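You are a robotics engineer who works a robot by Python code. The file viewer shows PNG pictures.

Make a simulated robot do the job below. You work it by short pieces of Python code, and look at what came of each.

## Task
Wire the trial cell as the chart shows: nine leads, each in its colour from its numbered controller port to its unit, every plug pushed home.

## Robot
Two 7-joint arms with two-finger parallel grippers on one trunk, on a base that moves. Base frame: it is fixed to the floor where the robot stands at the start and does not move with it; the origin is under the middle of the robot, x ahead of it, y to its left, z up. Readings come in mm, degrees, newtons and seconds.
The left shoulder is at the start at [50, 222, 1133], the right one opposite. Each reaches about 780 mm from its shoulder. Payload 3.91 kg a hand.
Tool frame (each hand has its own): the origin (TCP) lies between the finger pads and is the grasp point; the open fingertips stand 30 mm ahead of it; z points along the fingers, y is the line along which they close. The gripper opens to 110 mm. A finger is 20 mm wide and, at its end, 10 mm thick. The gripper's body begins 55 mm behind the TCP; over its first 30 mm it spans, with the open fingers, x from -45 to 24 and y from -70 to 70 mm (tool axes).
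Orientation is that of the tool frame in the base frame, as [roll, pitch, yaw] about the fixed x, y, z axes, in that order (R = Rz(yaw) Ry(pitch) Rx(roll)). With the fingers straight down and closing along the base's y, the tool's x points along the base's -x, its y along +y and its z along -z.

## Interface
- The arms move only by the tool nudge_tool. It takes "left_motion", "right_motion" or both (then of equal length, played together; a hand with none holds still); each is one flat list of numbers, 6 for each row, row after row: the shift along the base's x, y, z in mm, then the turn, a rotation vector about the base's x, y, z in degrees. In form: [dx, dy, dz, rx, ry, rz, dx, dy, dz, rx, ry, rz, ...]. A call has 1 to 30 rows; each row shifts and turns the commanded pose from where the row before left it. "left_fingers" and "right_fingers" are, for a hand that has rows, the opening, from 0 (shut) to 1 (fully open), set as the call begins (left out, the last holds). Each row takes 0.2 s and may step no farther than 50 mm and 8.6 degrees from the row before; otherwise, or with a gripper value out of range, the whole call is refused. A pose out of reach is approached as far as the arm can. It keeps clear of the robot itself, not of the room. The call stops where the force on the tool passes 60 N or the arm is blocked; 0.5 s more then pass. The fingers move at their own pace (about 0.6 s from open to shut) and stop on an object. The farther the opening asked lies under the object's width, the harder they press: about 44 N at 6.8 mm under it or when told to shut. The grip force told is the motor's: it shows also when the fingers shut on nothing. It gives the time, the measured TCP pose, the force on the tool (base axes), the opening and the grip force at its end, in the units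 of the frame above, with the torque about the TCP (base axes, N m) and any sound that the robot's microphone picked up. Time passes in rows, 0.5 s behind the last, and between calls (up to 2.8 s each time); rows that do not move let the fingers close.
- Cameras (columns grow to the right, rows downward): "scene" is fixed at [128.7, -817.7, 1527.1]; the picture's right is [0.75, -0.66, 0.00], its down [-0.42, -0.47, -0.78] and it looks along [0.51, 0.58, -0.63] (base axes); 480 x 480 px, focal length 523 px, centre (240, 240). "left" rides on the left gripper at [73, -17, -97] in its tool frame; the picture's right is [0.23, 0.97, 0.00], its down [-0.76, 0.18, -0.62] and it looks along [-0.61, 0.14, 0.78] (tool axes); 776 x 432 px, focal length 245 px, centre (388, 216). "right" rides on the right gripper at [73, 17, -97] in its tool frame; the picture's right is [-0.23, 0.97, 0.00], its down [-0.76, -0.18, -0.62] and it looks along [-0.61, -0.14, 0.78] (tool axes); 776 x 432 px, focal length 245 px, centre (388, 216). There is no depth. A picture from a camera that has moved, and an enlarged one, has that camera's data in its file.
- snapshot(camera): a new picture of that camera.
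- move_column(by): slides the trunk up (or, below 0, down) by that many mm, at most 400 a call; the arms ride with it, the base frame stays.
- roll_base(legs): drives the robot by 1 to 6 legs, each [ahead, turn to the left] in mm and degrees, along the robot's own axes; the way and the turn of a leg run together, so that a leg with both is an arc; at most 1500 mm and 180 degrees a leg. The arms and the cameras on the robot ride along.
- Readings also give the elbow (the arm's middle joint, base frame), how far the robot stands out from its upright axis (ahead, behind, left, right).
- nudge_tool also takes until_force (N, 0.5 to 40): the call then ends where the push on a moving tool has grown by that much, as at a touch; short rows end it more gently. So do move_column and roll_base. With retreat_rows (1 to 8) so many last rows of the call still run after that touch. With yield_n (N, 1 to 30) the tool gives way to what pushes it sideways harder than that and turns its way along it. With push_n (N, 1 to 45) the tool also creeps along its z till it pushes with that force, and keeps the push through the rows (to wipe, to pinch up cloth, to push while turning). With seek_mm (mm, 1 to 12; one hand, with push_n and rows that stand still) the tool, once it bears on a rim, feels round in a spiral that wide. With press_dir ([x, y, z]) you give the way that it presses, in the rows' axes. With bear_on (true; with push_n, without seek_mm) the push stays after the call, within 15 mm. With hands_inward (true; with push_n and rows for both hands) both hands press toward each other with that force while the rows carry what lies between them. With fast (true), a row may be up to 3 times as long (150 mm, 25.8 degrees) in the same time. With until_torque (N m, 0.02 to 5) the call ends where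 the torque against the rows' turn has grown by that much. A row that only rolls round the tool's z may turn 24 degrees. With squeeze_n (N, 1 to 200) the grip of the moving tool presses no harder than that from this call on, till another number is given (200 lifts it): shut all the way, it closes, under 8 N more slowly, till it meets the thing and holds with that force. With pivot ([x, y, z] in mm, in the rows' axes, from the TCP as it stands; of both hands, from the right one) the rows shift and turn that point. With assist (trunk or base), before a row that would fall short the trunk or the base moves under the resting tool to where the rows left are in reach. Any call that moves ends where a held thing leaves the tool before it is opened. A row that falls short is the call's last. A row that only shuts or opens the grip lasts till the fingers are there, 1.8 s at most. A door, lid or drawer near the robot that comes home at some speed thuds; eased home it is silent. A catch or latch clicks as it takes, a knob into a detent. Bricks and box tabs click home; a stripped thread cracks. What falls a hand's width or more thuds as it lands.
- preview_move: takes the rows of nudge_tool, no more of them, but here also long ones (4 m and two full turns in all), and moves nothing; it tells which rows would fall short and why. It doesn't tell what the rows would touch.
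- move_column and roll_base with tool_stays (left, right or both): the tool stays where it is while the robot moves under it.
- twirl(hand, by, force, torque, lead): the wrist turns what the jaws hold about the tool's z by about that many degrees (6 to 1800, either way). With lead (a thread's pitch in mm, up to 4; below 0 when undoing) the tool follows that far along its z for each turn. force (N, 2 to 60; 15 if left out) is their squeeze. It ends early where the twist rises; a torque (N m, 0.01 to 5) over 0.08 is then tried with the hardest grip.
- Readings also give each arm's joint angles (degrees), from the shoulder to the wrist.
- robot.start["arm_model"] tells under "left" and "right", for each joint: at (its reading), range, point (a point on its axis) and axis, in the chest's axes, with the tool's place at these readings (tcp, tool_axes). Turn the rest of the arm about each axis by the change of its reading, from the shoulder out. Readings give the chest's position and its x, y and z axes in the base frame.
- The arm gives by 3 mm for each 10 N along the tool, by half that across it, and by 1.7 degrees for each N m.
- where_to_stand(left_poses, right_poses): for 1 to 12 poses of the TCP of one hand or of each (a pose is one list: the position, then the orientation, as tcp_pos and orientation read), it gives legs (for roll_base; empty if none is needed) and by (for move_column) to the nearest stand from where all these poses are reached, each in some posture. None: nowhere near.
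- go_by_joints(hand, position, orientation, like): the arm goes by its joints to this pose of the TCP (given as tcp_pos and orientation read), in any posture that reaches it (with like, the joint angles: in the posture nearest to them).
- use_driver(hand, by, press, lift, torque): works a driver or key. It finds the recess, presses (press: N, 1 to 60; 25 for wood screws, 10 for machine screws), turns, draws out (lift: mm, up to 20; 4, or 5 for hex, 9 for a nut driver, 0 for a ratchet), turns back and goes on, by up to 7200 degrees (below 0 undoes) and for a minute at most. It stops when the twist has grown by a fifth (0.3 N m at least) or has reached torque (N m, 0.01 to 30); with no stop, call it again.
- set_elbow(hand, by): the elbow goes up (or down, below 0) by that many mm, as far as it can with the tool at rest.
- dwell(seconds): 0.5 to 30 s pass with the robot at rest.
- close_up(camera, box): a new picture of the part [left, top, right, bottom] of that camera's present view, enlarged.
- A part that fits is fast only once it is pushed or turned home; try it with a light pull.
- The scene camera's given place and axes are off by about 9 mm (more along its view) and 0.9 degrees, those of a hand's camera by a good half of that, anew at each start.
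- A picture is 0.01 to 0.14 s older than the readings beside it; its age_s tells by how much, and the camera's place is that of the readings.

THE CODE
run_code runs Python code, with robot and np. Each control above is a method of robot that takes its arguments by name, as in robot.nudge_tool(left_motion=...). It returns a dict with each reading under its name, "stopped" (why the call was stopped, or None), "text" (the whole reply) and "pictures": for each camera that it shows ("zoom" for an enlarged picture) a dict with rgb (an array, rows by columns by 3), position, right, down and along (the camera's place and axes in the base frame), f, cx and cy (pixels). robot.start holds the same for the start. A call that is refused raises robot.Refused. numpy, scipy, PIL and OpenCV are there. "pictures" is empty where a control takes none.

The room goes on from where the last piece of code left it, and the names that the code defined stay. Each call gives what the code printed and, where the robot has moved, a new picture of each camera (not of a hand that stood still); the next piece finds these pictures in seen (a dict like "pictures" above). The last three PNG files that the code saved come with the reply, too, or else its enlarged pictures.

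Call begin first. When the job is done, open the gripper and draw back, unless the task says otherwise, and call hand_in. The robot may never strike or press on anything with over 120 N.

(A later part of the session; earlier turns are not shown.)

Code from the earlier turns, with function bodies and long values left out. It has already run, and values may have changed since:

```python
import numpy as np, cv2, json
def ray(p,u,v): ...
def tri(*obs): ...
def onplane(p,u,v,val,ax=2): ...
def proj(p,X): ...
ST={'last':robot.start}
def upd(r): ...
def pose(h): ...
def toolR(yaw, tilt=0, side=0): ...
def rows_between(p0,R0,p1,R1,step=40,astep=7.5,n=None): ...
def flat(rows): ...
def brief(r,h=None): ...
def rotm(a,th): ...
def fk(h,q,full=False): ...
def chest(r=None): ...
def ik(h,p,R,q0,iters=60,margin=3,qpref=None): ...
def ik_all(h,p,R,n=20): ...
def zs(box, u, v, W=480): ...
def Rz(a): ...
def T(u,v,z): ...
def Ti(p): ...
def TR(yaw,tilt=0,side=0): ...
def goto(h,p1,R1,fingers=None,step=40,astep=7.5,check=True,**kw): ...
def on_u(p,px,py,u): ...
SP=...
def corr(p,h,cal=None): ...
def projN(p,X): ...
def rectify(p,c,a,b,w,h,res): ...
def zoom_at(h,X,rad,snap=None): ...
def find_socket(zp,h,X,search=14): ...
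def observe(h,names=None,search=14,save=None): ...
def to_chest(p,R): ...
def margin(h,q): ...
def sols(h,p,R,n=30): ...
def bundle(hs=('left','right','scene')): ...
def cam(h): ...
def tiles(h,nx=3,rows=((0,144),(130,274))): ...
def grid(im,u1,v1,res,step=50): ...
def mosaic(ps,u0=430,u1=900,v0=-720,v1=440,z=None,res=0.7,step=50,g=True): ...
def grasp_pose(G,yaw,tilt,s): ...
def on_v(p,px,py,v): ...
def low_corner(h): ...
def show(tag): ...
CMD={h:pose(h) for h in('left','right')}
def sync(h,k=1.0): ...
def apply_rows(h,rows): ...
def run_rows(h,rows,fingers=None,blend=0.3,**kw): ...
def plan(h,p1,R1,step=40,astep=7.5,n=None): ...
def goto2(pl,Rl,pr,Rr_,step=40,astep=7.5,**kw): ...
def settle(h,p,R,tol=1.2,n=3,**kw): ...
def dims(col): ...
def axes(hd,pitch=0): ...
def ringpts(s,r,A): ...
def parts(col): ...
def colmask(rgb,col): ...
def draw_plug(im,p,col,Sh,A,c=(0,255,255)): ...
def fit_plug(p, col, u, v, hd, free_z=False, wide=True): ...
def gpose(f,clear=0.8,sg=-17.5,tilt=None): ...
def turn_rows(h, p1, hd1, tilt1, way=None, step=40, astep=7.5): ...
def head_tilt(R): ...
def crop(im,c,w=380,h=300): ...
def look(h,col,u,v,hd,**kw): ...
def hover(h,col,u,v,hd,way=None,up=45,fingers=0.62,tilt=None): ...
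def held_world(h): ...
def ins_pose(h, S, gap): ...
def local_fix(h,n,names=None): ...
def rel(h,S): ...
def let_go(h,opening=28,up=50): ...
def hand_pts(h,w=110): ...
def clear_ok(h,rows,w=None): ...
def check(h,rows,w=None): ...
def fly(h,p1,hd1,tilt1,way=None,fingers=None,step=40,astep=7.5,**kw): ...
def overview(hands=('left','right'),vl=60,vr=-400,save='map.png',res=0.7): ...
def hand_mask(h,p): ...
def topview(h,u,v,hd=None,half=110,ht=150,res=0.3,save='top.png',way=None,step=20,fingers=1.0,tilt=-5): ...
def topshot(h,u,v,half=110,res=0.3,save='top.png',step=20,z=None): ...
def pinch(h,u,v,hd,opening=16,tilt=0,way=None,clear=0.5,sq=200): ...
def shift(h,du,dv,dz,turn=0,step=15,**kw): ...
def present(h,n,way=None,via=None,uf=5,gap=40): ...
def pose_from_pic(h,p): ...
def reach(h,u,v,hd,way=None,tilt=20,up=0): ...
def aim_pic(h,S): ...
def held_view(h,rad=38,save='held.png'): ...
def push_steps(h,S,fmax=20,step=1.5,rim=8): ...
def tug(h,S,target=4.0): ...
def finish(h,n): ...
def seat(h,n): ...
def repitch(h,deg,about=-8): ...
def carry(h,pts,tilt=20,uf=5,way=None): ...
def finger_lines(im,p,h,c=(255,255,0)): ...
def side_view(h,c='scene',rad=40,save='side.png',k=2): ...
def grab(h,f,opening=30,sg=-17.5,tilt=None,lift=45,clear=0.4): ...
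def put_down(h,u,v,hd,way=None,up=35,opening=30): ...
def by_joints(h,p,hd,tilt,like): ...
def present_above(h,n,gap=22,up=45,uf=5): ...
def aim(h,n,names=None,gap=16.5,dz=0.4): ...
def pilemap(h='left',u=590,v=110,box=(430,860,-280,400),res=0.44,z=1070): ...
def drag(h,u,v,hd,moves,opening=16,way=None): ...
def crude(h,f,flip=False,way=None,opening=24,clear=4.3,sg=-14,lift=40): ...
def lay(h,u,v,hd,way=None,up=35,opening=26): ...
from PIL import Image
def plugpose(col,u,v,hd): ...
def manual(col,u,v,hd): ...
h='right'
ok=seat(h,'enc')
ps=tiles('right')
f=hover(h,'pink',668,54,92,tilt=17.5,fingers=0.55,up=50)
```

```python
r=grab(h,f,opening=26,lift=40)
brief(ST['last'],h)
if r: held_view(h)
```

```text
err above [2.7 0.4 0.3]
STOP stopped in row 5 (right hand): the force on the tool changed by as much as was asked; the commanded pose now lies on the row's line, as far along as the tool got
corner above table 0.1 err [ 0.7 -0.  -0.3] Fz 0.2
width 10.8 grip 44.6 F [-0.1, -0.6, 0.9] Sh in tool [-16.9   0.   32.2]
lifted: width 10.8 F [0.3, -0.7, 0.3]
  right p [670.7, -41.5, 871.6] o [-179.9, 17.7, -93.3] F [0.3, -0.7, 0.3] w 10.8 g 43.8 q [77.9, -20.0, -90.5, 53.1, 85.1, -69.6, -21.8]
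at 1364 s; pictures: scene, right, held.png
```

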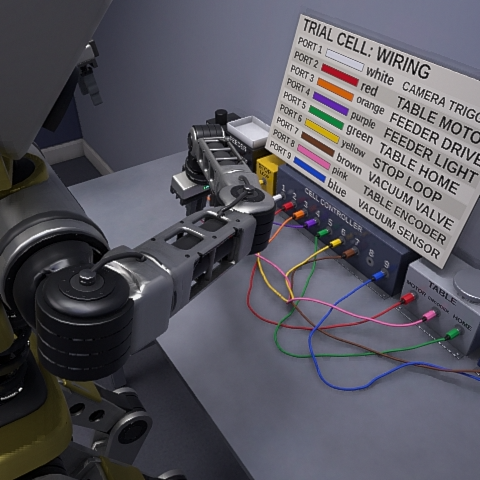

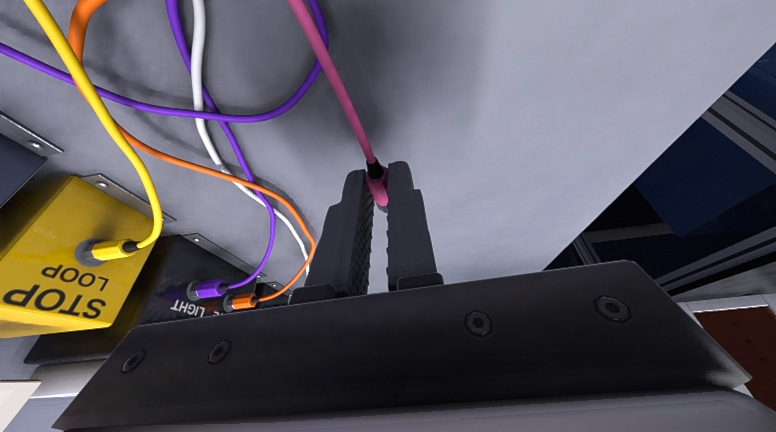

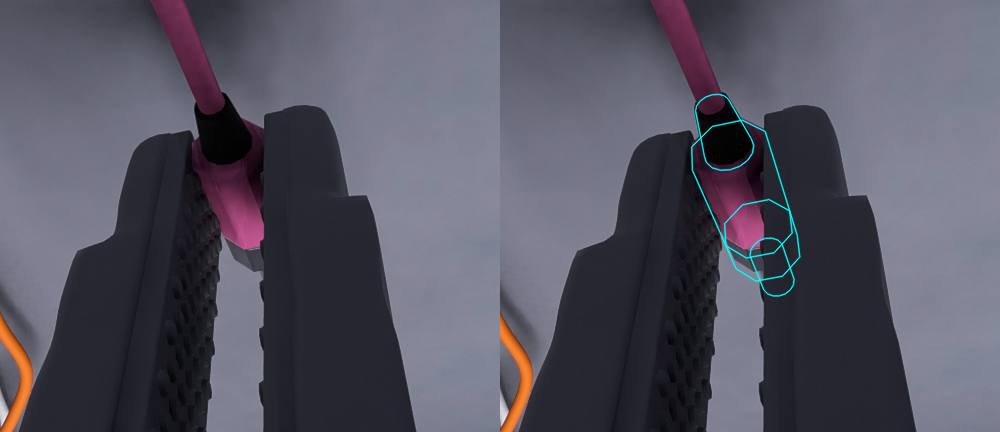

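```python
ok=carry(h,[(650,-20,110,75),(650,-140,175,42),(690,-260,190,8),(770,-279,120,0)],tilt=18,uf=4)
if ok and present_above(h,'p8',gap=26,up=35,uf=4):
    aim(h,'p8')
```

```text
(650, -20, 110, 75) F [ 0.5 -0.4 -0.1] w 10.8 q7 12.5
(650, -140, 175, 42) F [-1.  -0.1 -0.2] w 10.8 q7 50.3
(690, -260, 190, 8) F [-0.2  0.3  0.2] w 10.8 q7 71.2
(770, -279, 120, 0) F [-0.1  0.4 -0.3] w 10.8 q7 66.5
F [-0.1  0.9 -0.2] w 10.8 q [81.1, 22.1, -92.0, 76.2, 68.4, -72.9, 57.9]
right {}
rel [-16.9   0.6   0.7]
at 1390 s; pictures: scene, right, aim.png
```

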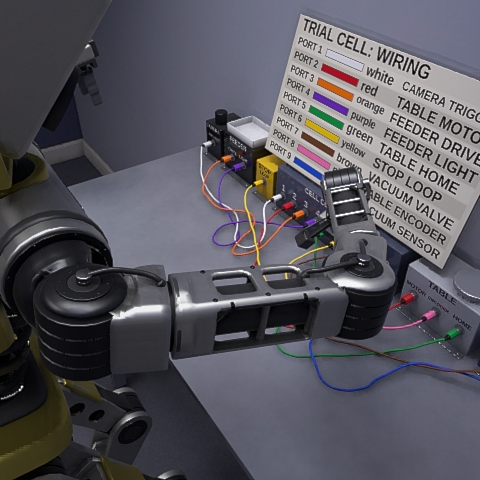

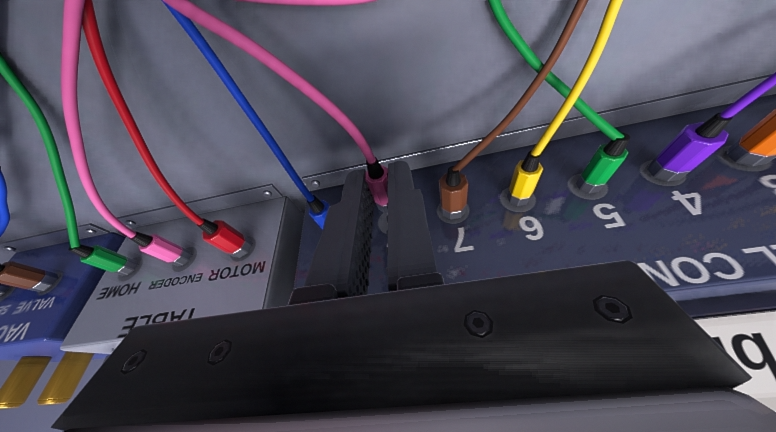

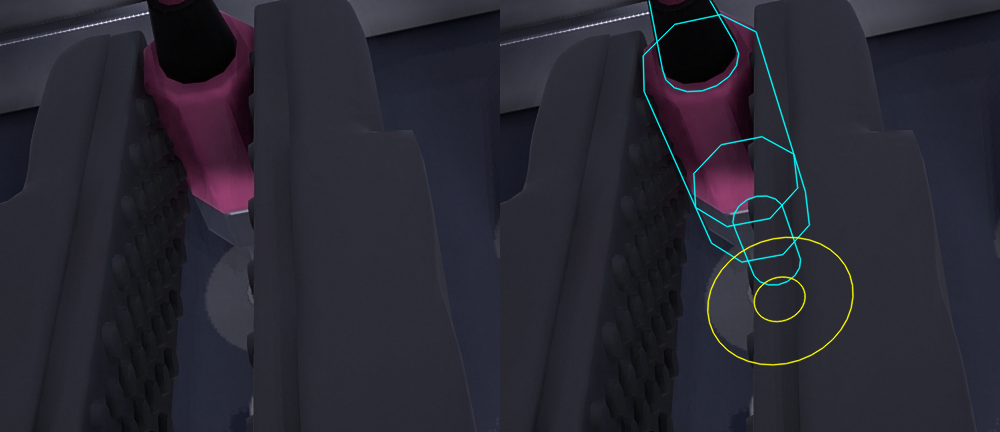

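```python
shift(h,0,-1.2,0.3,blend=0)
ok=seat(h,'p8');print(ok)
```

```text
0 [-15.7  -1.9   1.6] F [ 0.4 -0.2 -0.2] tilt 17.2
  1 [-14.5  -1.8   0.9] F [-0.   0.2 -0.2] tilt 17.2
  2 [-13.1  -1.4   1.4] F [ 0.  -0.2  0.2] tilt 17.2
  3 [-10.5  -1.8   1.5] F [ 0.3  0.1 -0.3] tilt 17.2
  4 [-9.  -1.5  2.5] F [-0.3  0.1  0.1] tilt 17.2
  5 [-7.6 -1.6  1.7] F [-0.8 -0.  -0.3] tilt 17.2
  6 [-7.5 -1.6  1.8] F [-2.4  1.   0. ] tilt 17.1
  7 [-7.5 -1.6  1.6] F [-6.5 -1.1  0.4] tilt 17.1
  8 [-5.5 -0.9  0.8] F [-6.1 -0.3  0.6] tilt 17.3
  9 [-4.7 -1.   0.8] F [-4.5  0.9 -1.4] tilt 17.2
  10 [-1.8  0.2  0.1] F [-4.   0.5 -1.3] tilt 17.2
  11 [-2.1 -1.9 -0.1] F [-6.8 -0.5 -0.9] tilt 17.0
  12 [-0.2 -1.5  1.4] F [-8.5 -0.1 -0.3] tilt 17.0
  13 [ 0.1 -1.5  1.3] F [-9.5  0.1 -0. ] tilt 16.9
  14 [ 1.6 -1.8  0.3] F [-10.2  -0.    0.9] tilt 17.0
  >> ['heard: snap']
  15 [ 4.  -0.7  0.6] F [-9.  -1.   0.9] tilt 17.0
  tug [ 4.  -0.7  0.6] [ 4.  -0.7  0.5] F [ 5.6  0.7 -3.6] True
{'motor': 'red', 'light': 'purple', 'p4': 'purple', 'p2': 'red', 'cam': 'white', 'p1': 'white', 'drive': 'orange', 'p3': 'orange', 'p5': 'green', 'home': 'green', 'stop': 'yellow', 'p6': 'yellow', 'p7': 'brown', 'p9': 'blue', 'valve': 'brown', 'sensor': 'blue', 'enc': 'pink', 'p8': 'pink'}
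True
at 1409 s; pictures: scene, right, seat.png
```

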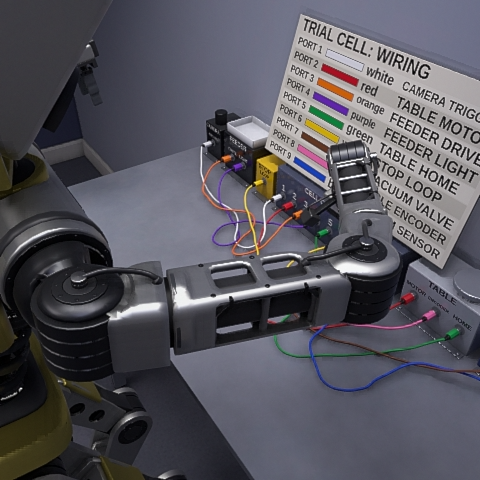

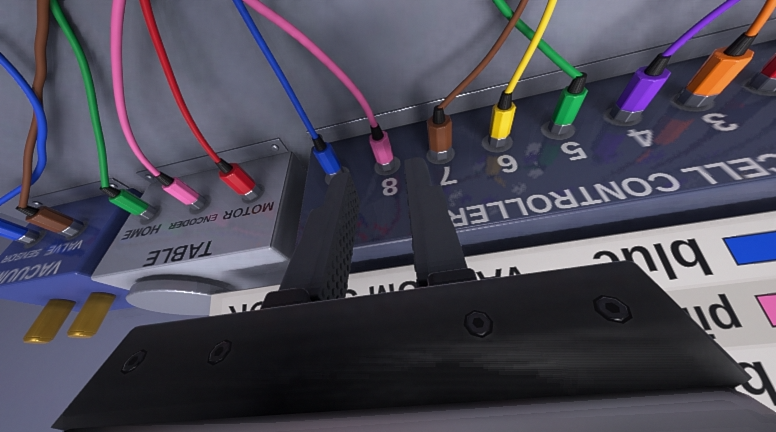

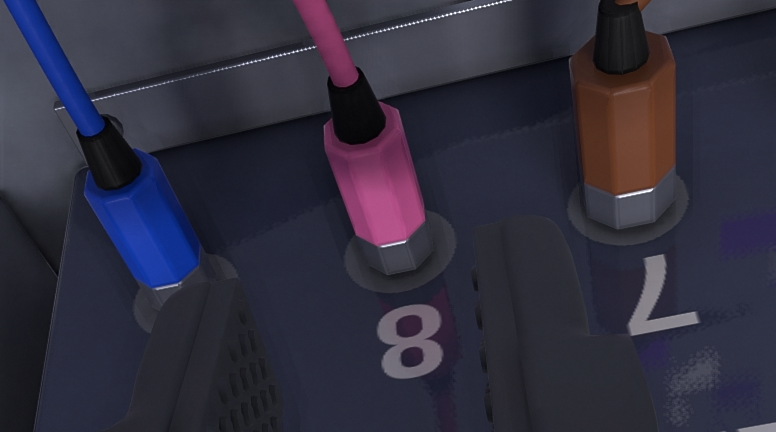

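```python
shift(h,-60,0,30)
shots={}
def inspect_group(h,vc,names):
    fly(h,T(785,vc,935),0,0,fingers=1.0)
    for n in names:
        zp=zoom_at(h,SP[n]-T(12,0,0),30)
        a=np.clip(255*(zp['rgb']/255.)**0.7,0,255).astype(np.uint8)
        c=proj(corr(zp,h),SP[n]-T(12,0,0))
        a=np.ascontiguousarray(crop(a,c,400,430)[::-1,::-1])
        cv2.putText(a,n,(8,28),cv2.FONT_HERSHEY_SIMPLEX,0.9,(255,255,0),2)
        shots[n]=a
inspect_group('right',-600,['valve','sensor'])
inspect_group('right',-465,['enc','home'])
inspect_group('right',-385,['motor'])
inspect_group('right',-297,['p8','p9'])
inspect_group('right',-217,['p6','p7'])
fly('right',T(640,-450,1040),0,5,fingers=1.0)
rows=[np.hstack([shots[n] for n in g]) for g in (['p6','p7','p8'],['p9','motor','enc'],['home','valve','sensor'])]
Image.fromarray(np.vstack(rows)).save('chk.png')
```

```text
at 1419 s; pictures: scene, right, chk.png
```

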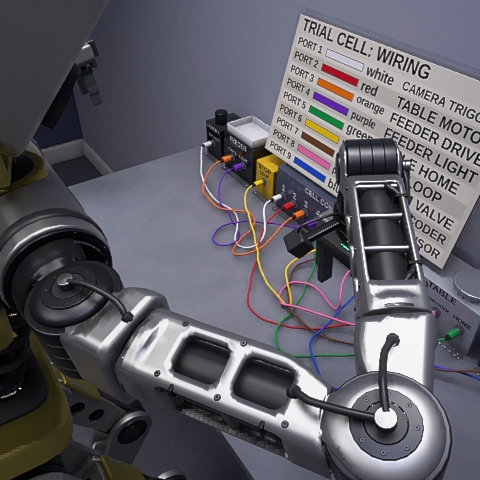

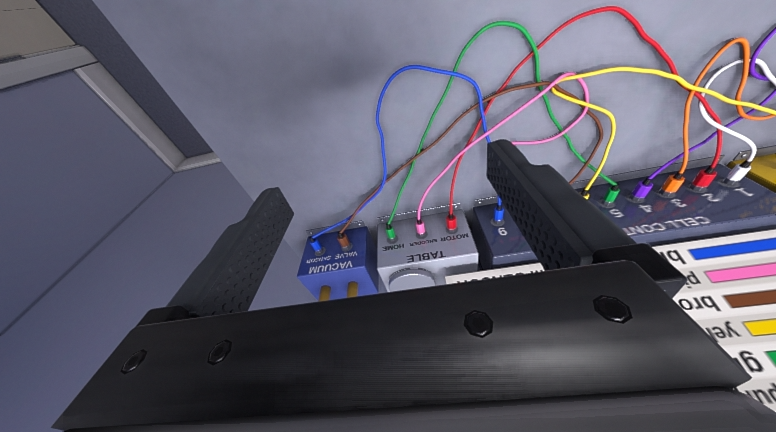

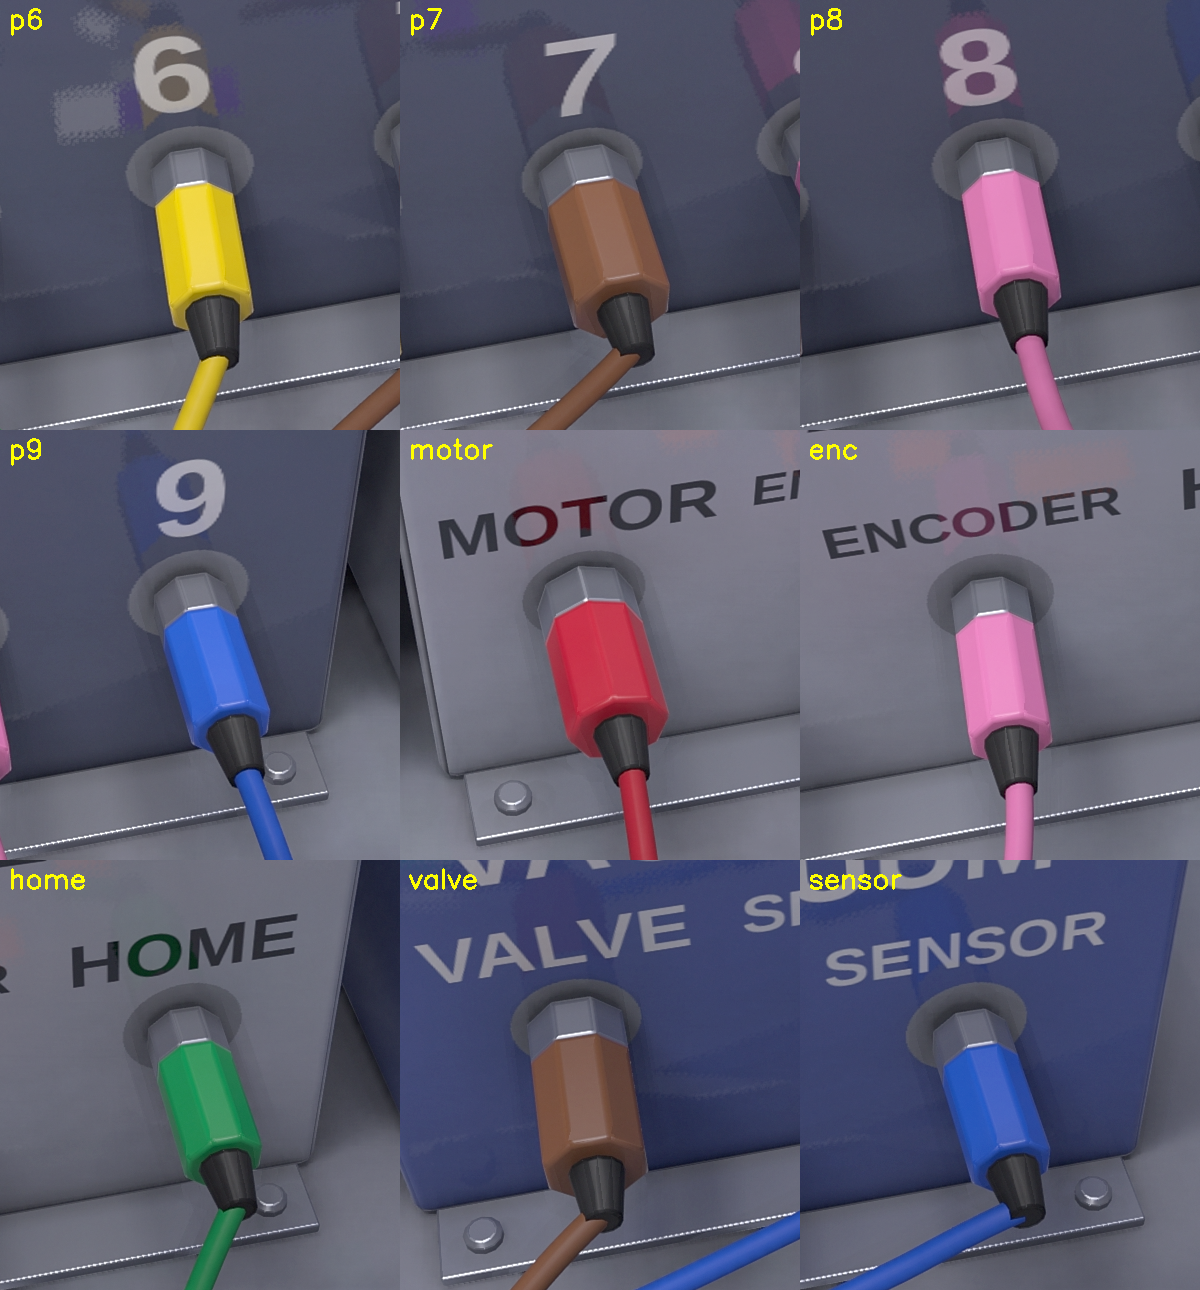

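```python
fly('right',T(570,-580,1030),0,5,fingers=1.0)
fly('left',T(680,300,1000),0,0,fingers=1.0)
inspect_group('left',305,['cam'])
inspect_group('left',190,['drive','light'])
inspect_group('left',72,['stop'])
inspect_group('left',-20,['p1','p2'])
inspect_group('left',-100,['p3','p4'])
inspect_group('left',-160,['p5'])
fly('left',T(620,-20,1070),-13,-8,fingers=1.0)
rows=[np.hstack([shots[n] for n in g]) for g in (['cam','drive','light'],['stop','p1','p2'],['p3','p4','p5'])]
Image.fromarray(np.vstack(rows)).save('chk.png')
```

```text
at 1429 s; pictures: scene, right, left, chk.png
```

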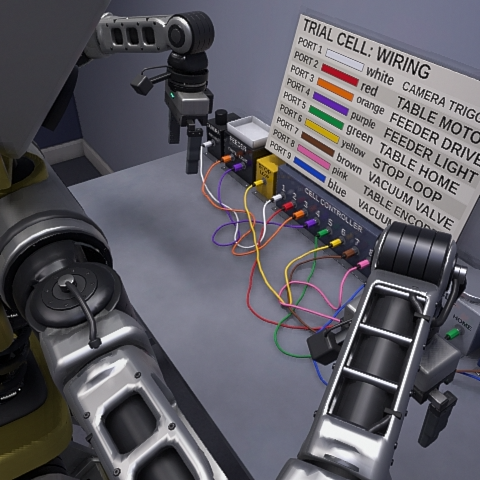

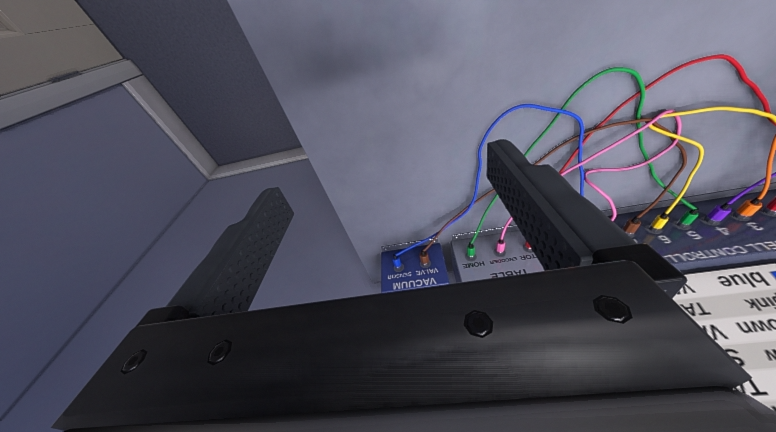

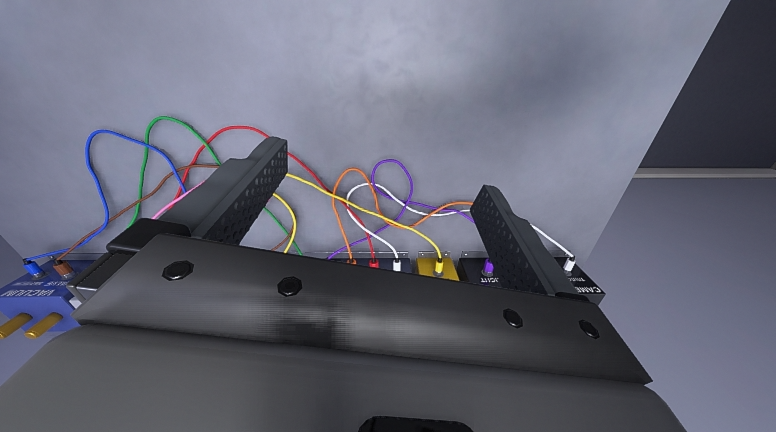

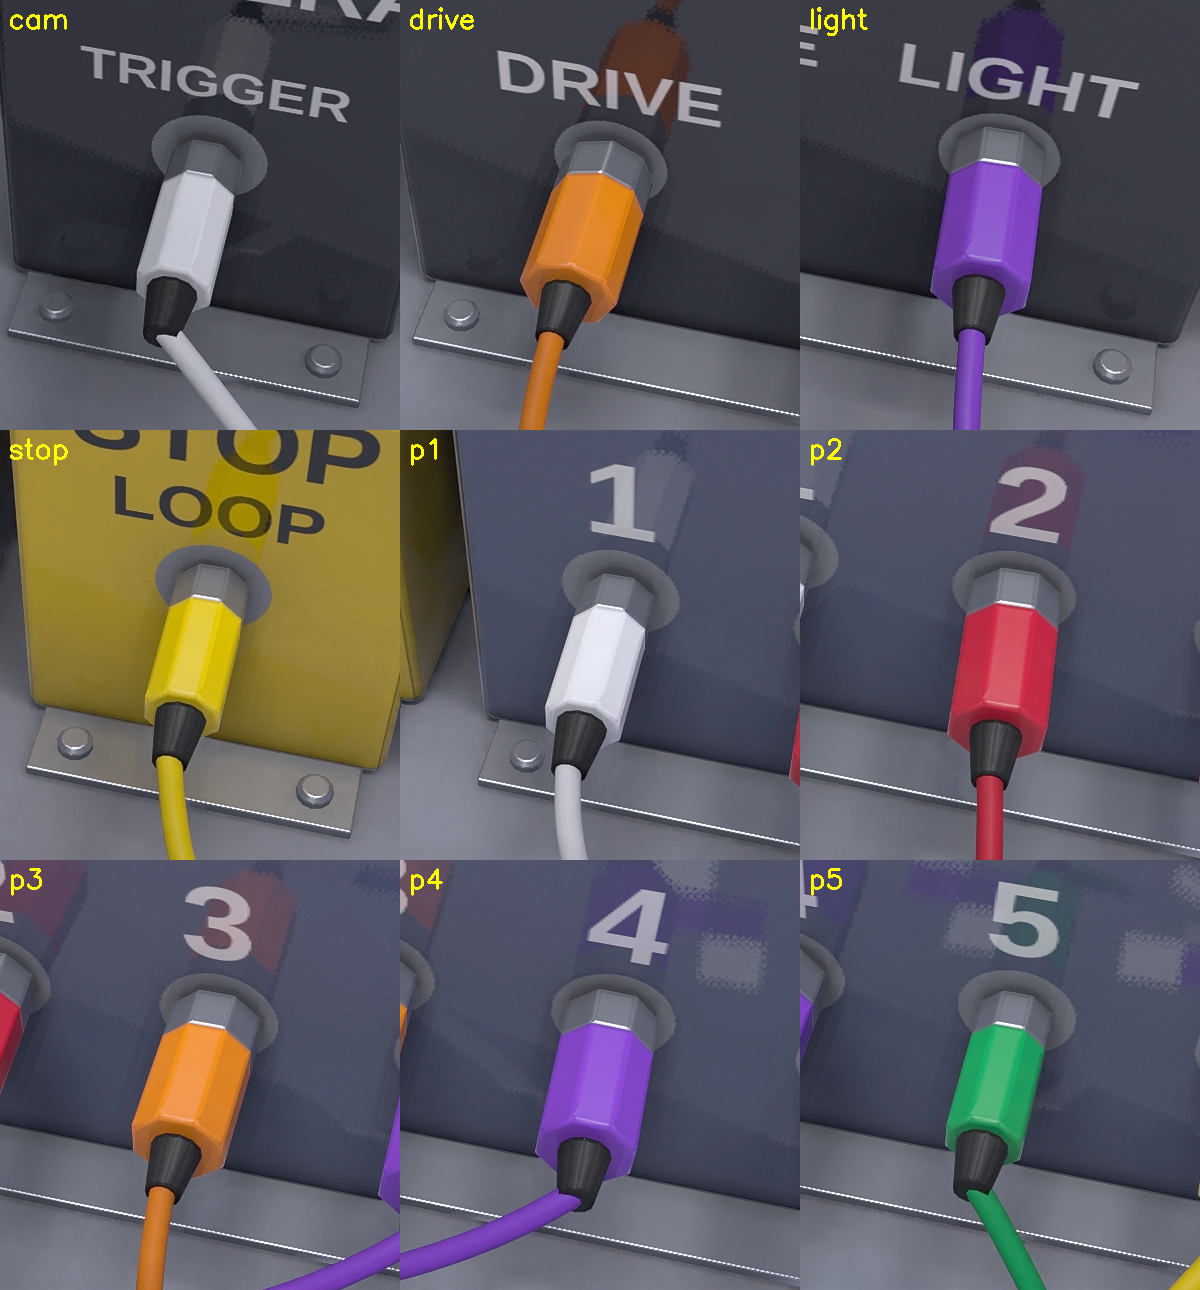

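```python
fly('left',T(570,120,1080),0,8,fingers=1.0)
fly('right',T(560,-600,1060),0,8,fingers=1.0)
r=robot.dwell(seconds=8)
print(r['text'][:900])
z=robot.close_up(camera='scene',box=[190,0,480,290])['pictures']['zoom']['rgb'];Image.fromarray(z).resize((960,960),Image.BICUBIC).save('a.png')
Image.fromarray(robot.snapshot(camera='left')['pictures']['left']['rgb'][::-1,::-1]).resize((1552,864),Image.BICUBIC).save('b.png')
Image.fromarray(robot.snapshot(camera='right')['pictures']['right']['rgb'][::-1,::-1]).resize((1552,864),Image.BICUBIC).save('c.png')
```

```text
clock: 1439.1
left_tcp_pos: [580.8, 48.7, 1080.7]
left_orientation: [-179.9, 7.8, 173.0]
left_force: [0.1, 0.3, 0.0]
left_mean force: [-0.01, -0.02, 0.02]
left_moment: [-0.02, 0.0, 0.05]
left_gripper_width: 110.1
left_finger_force: 0.0
left_joint angles: [108.0, 79.4, -77.5, 129.9, 106.4, -105.8, 53.3]
left_elbow: [414.5, 282.4, 1164.6]
right_tcp_pos: [480.3, -665.3, 1059.8]
right_orientation: [179.8, 8.1, 172.9]
right_force: [-0.5, 0.8, 0.5]
right_mean force: [0.03, -0.03, -0.04]
right_moment: [0.04, 0.01, -0.02]
right_gripper_width: 110.0
right_finger_force: 0.0
right_joint angles: [100.1, 97.6, -75.0, 121.7, 99.1, -104.4, 25.0]
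right_elbow: [192.4, -732.7, 1137.3]
trunk travel left (down, up): [-376.0, 106.0]
robot x, y, heading: [231.4, -210.0, -7.3]
stands out: [349.0, 293.0, 575.0, 580.0]
chest position: [231.7, -212.1, 1134.8]
chest axes: [[0.992, -0.1266, 0.0], [0.1266, 0.992, 0.
at 1439 s; pictures: scene, right, left, a.png, b.png, c.png
```

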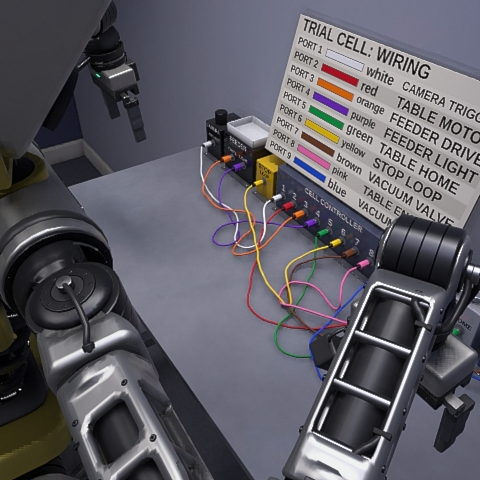

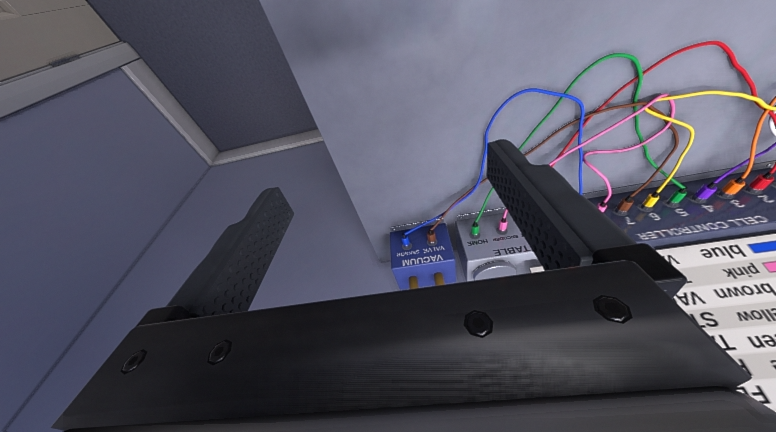

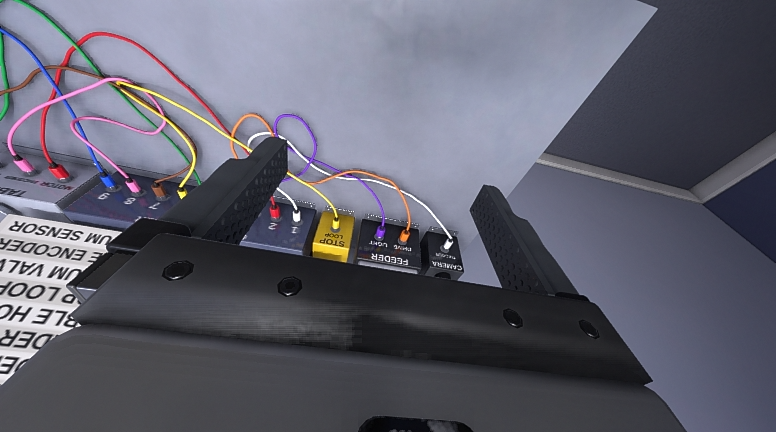

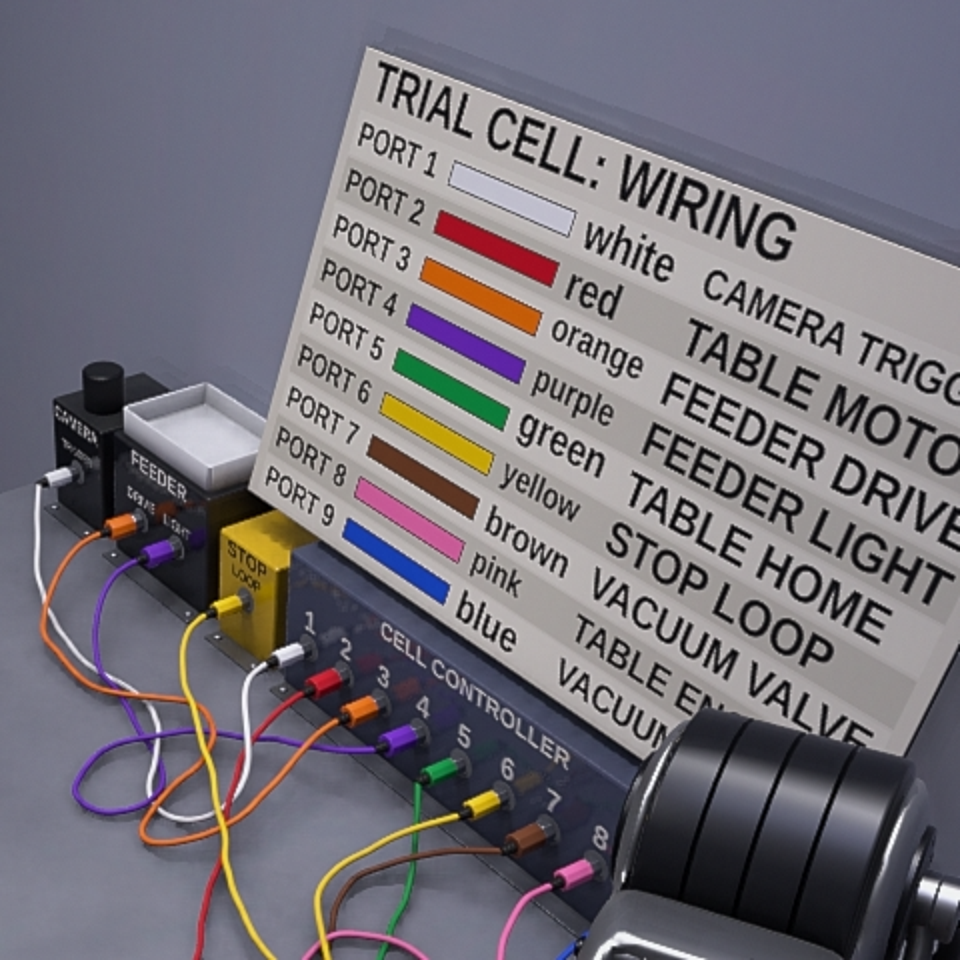

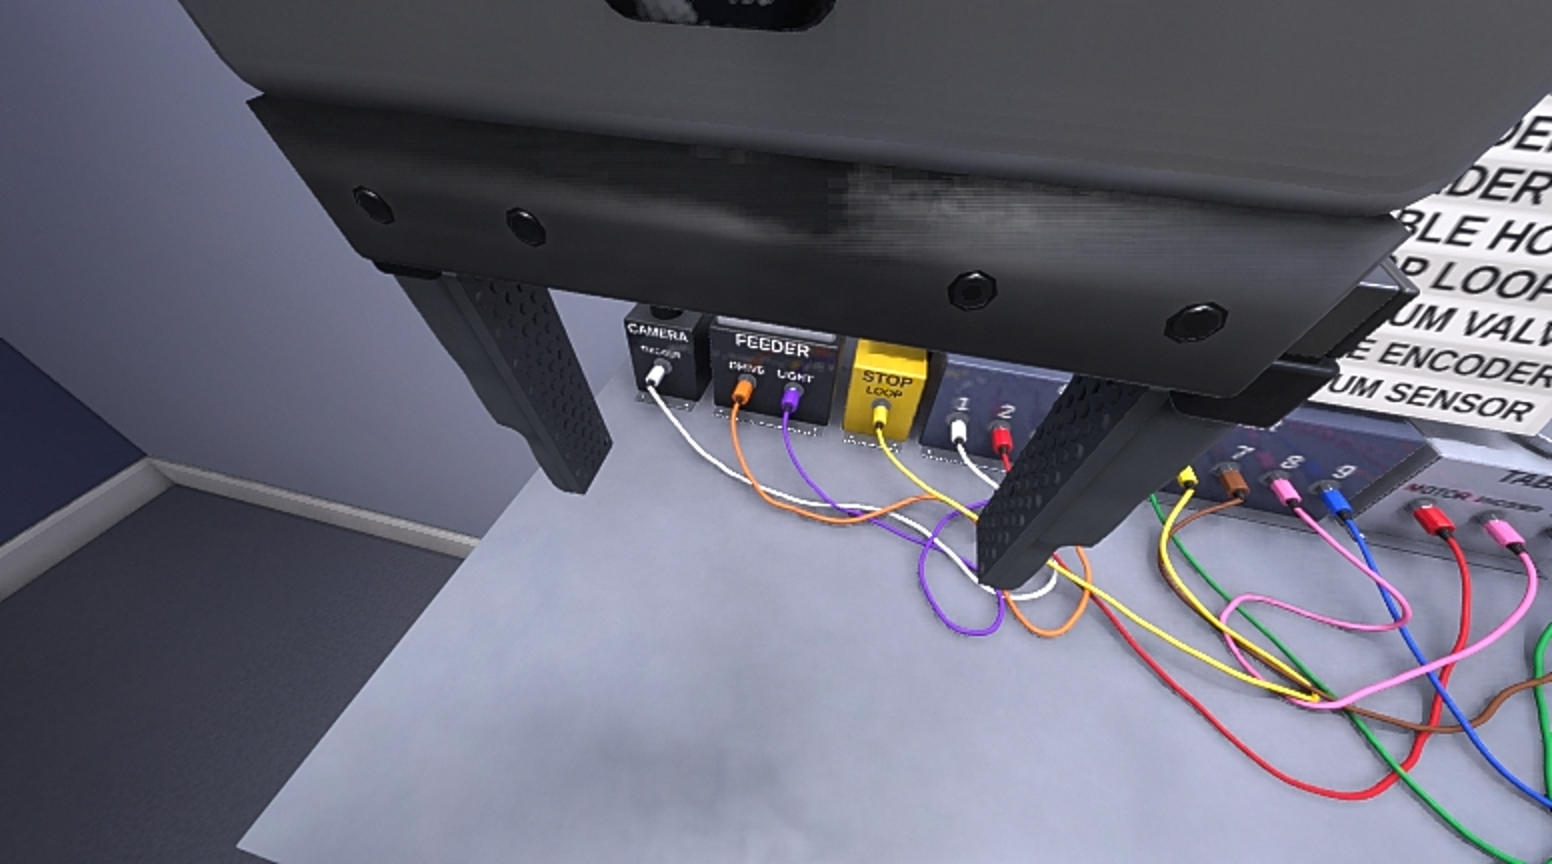

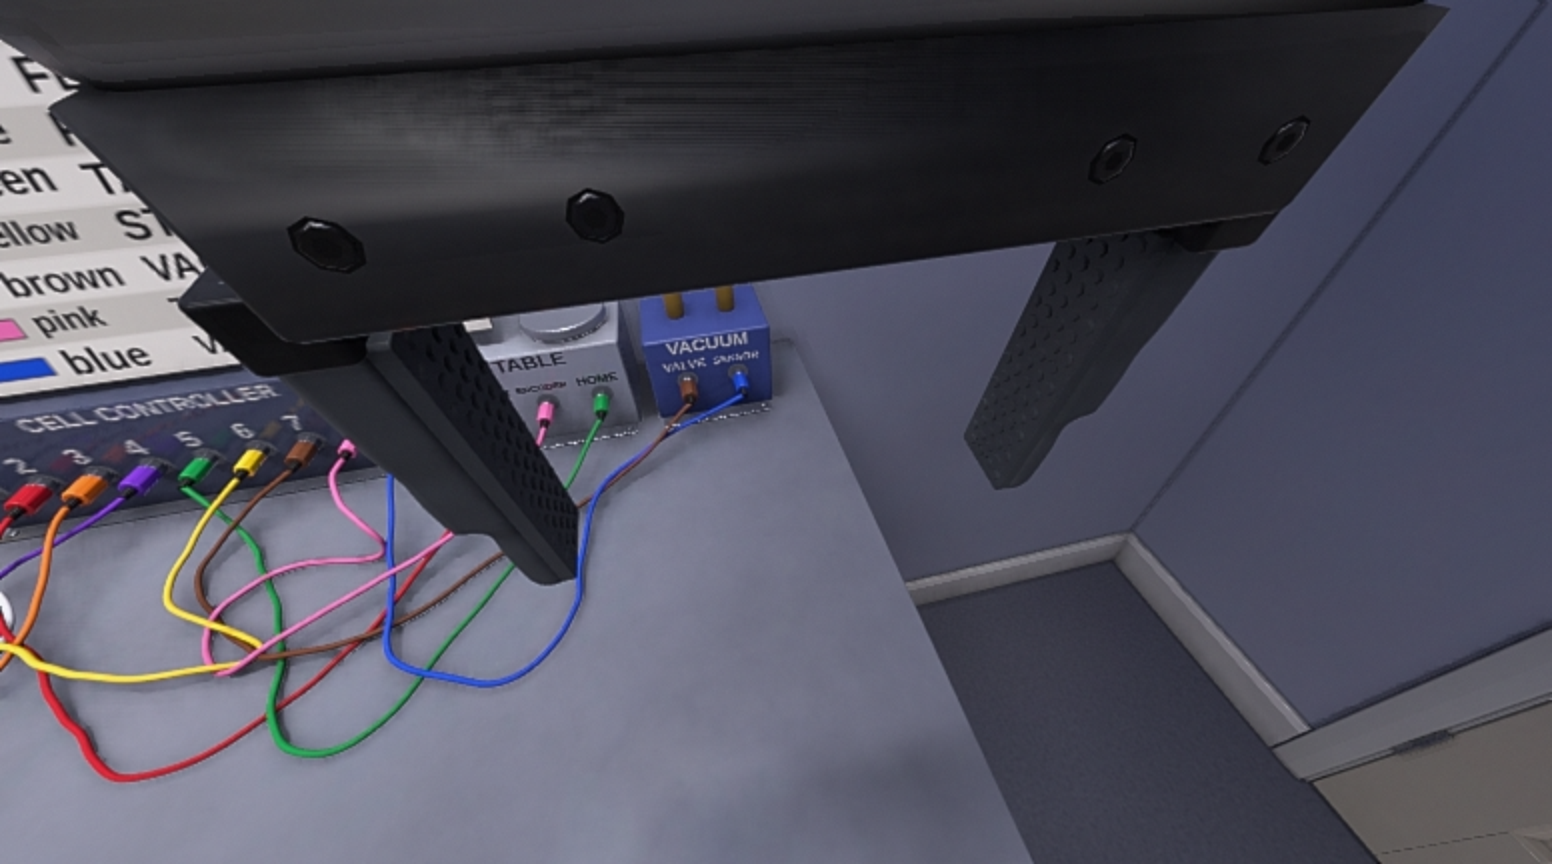

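Request:
hand_in()

```text
Handed in.
```

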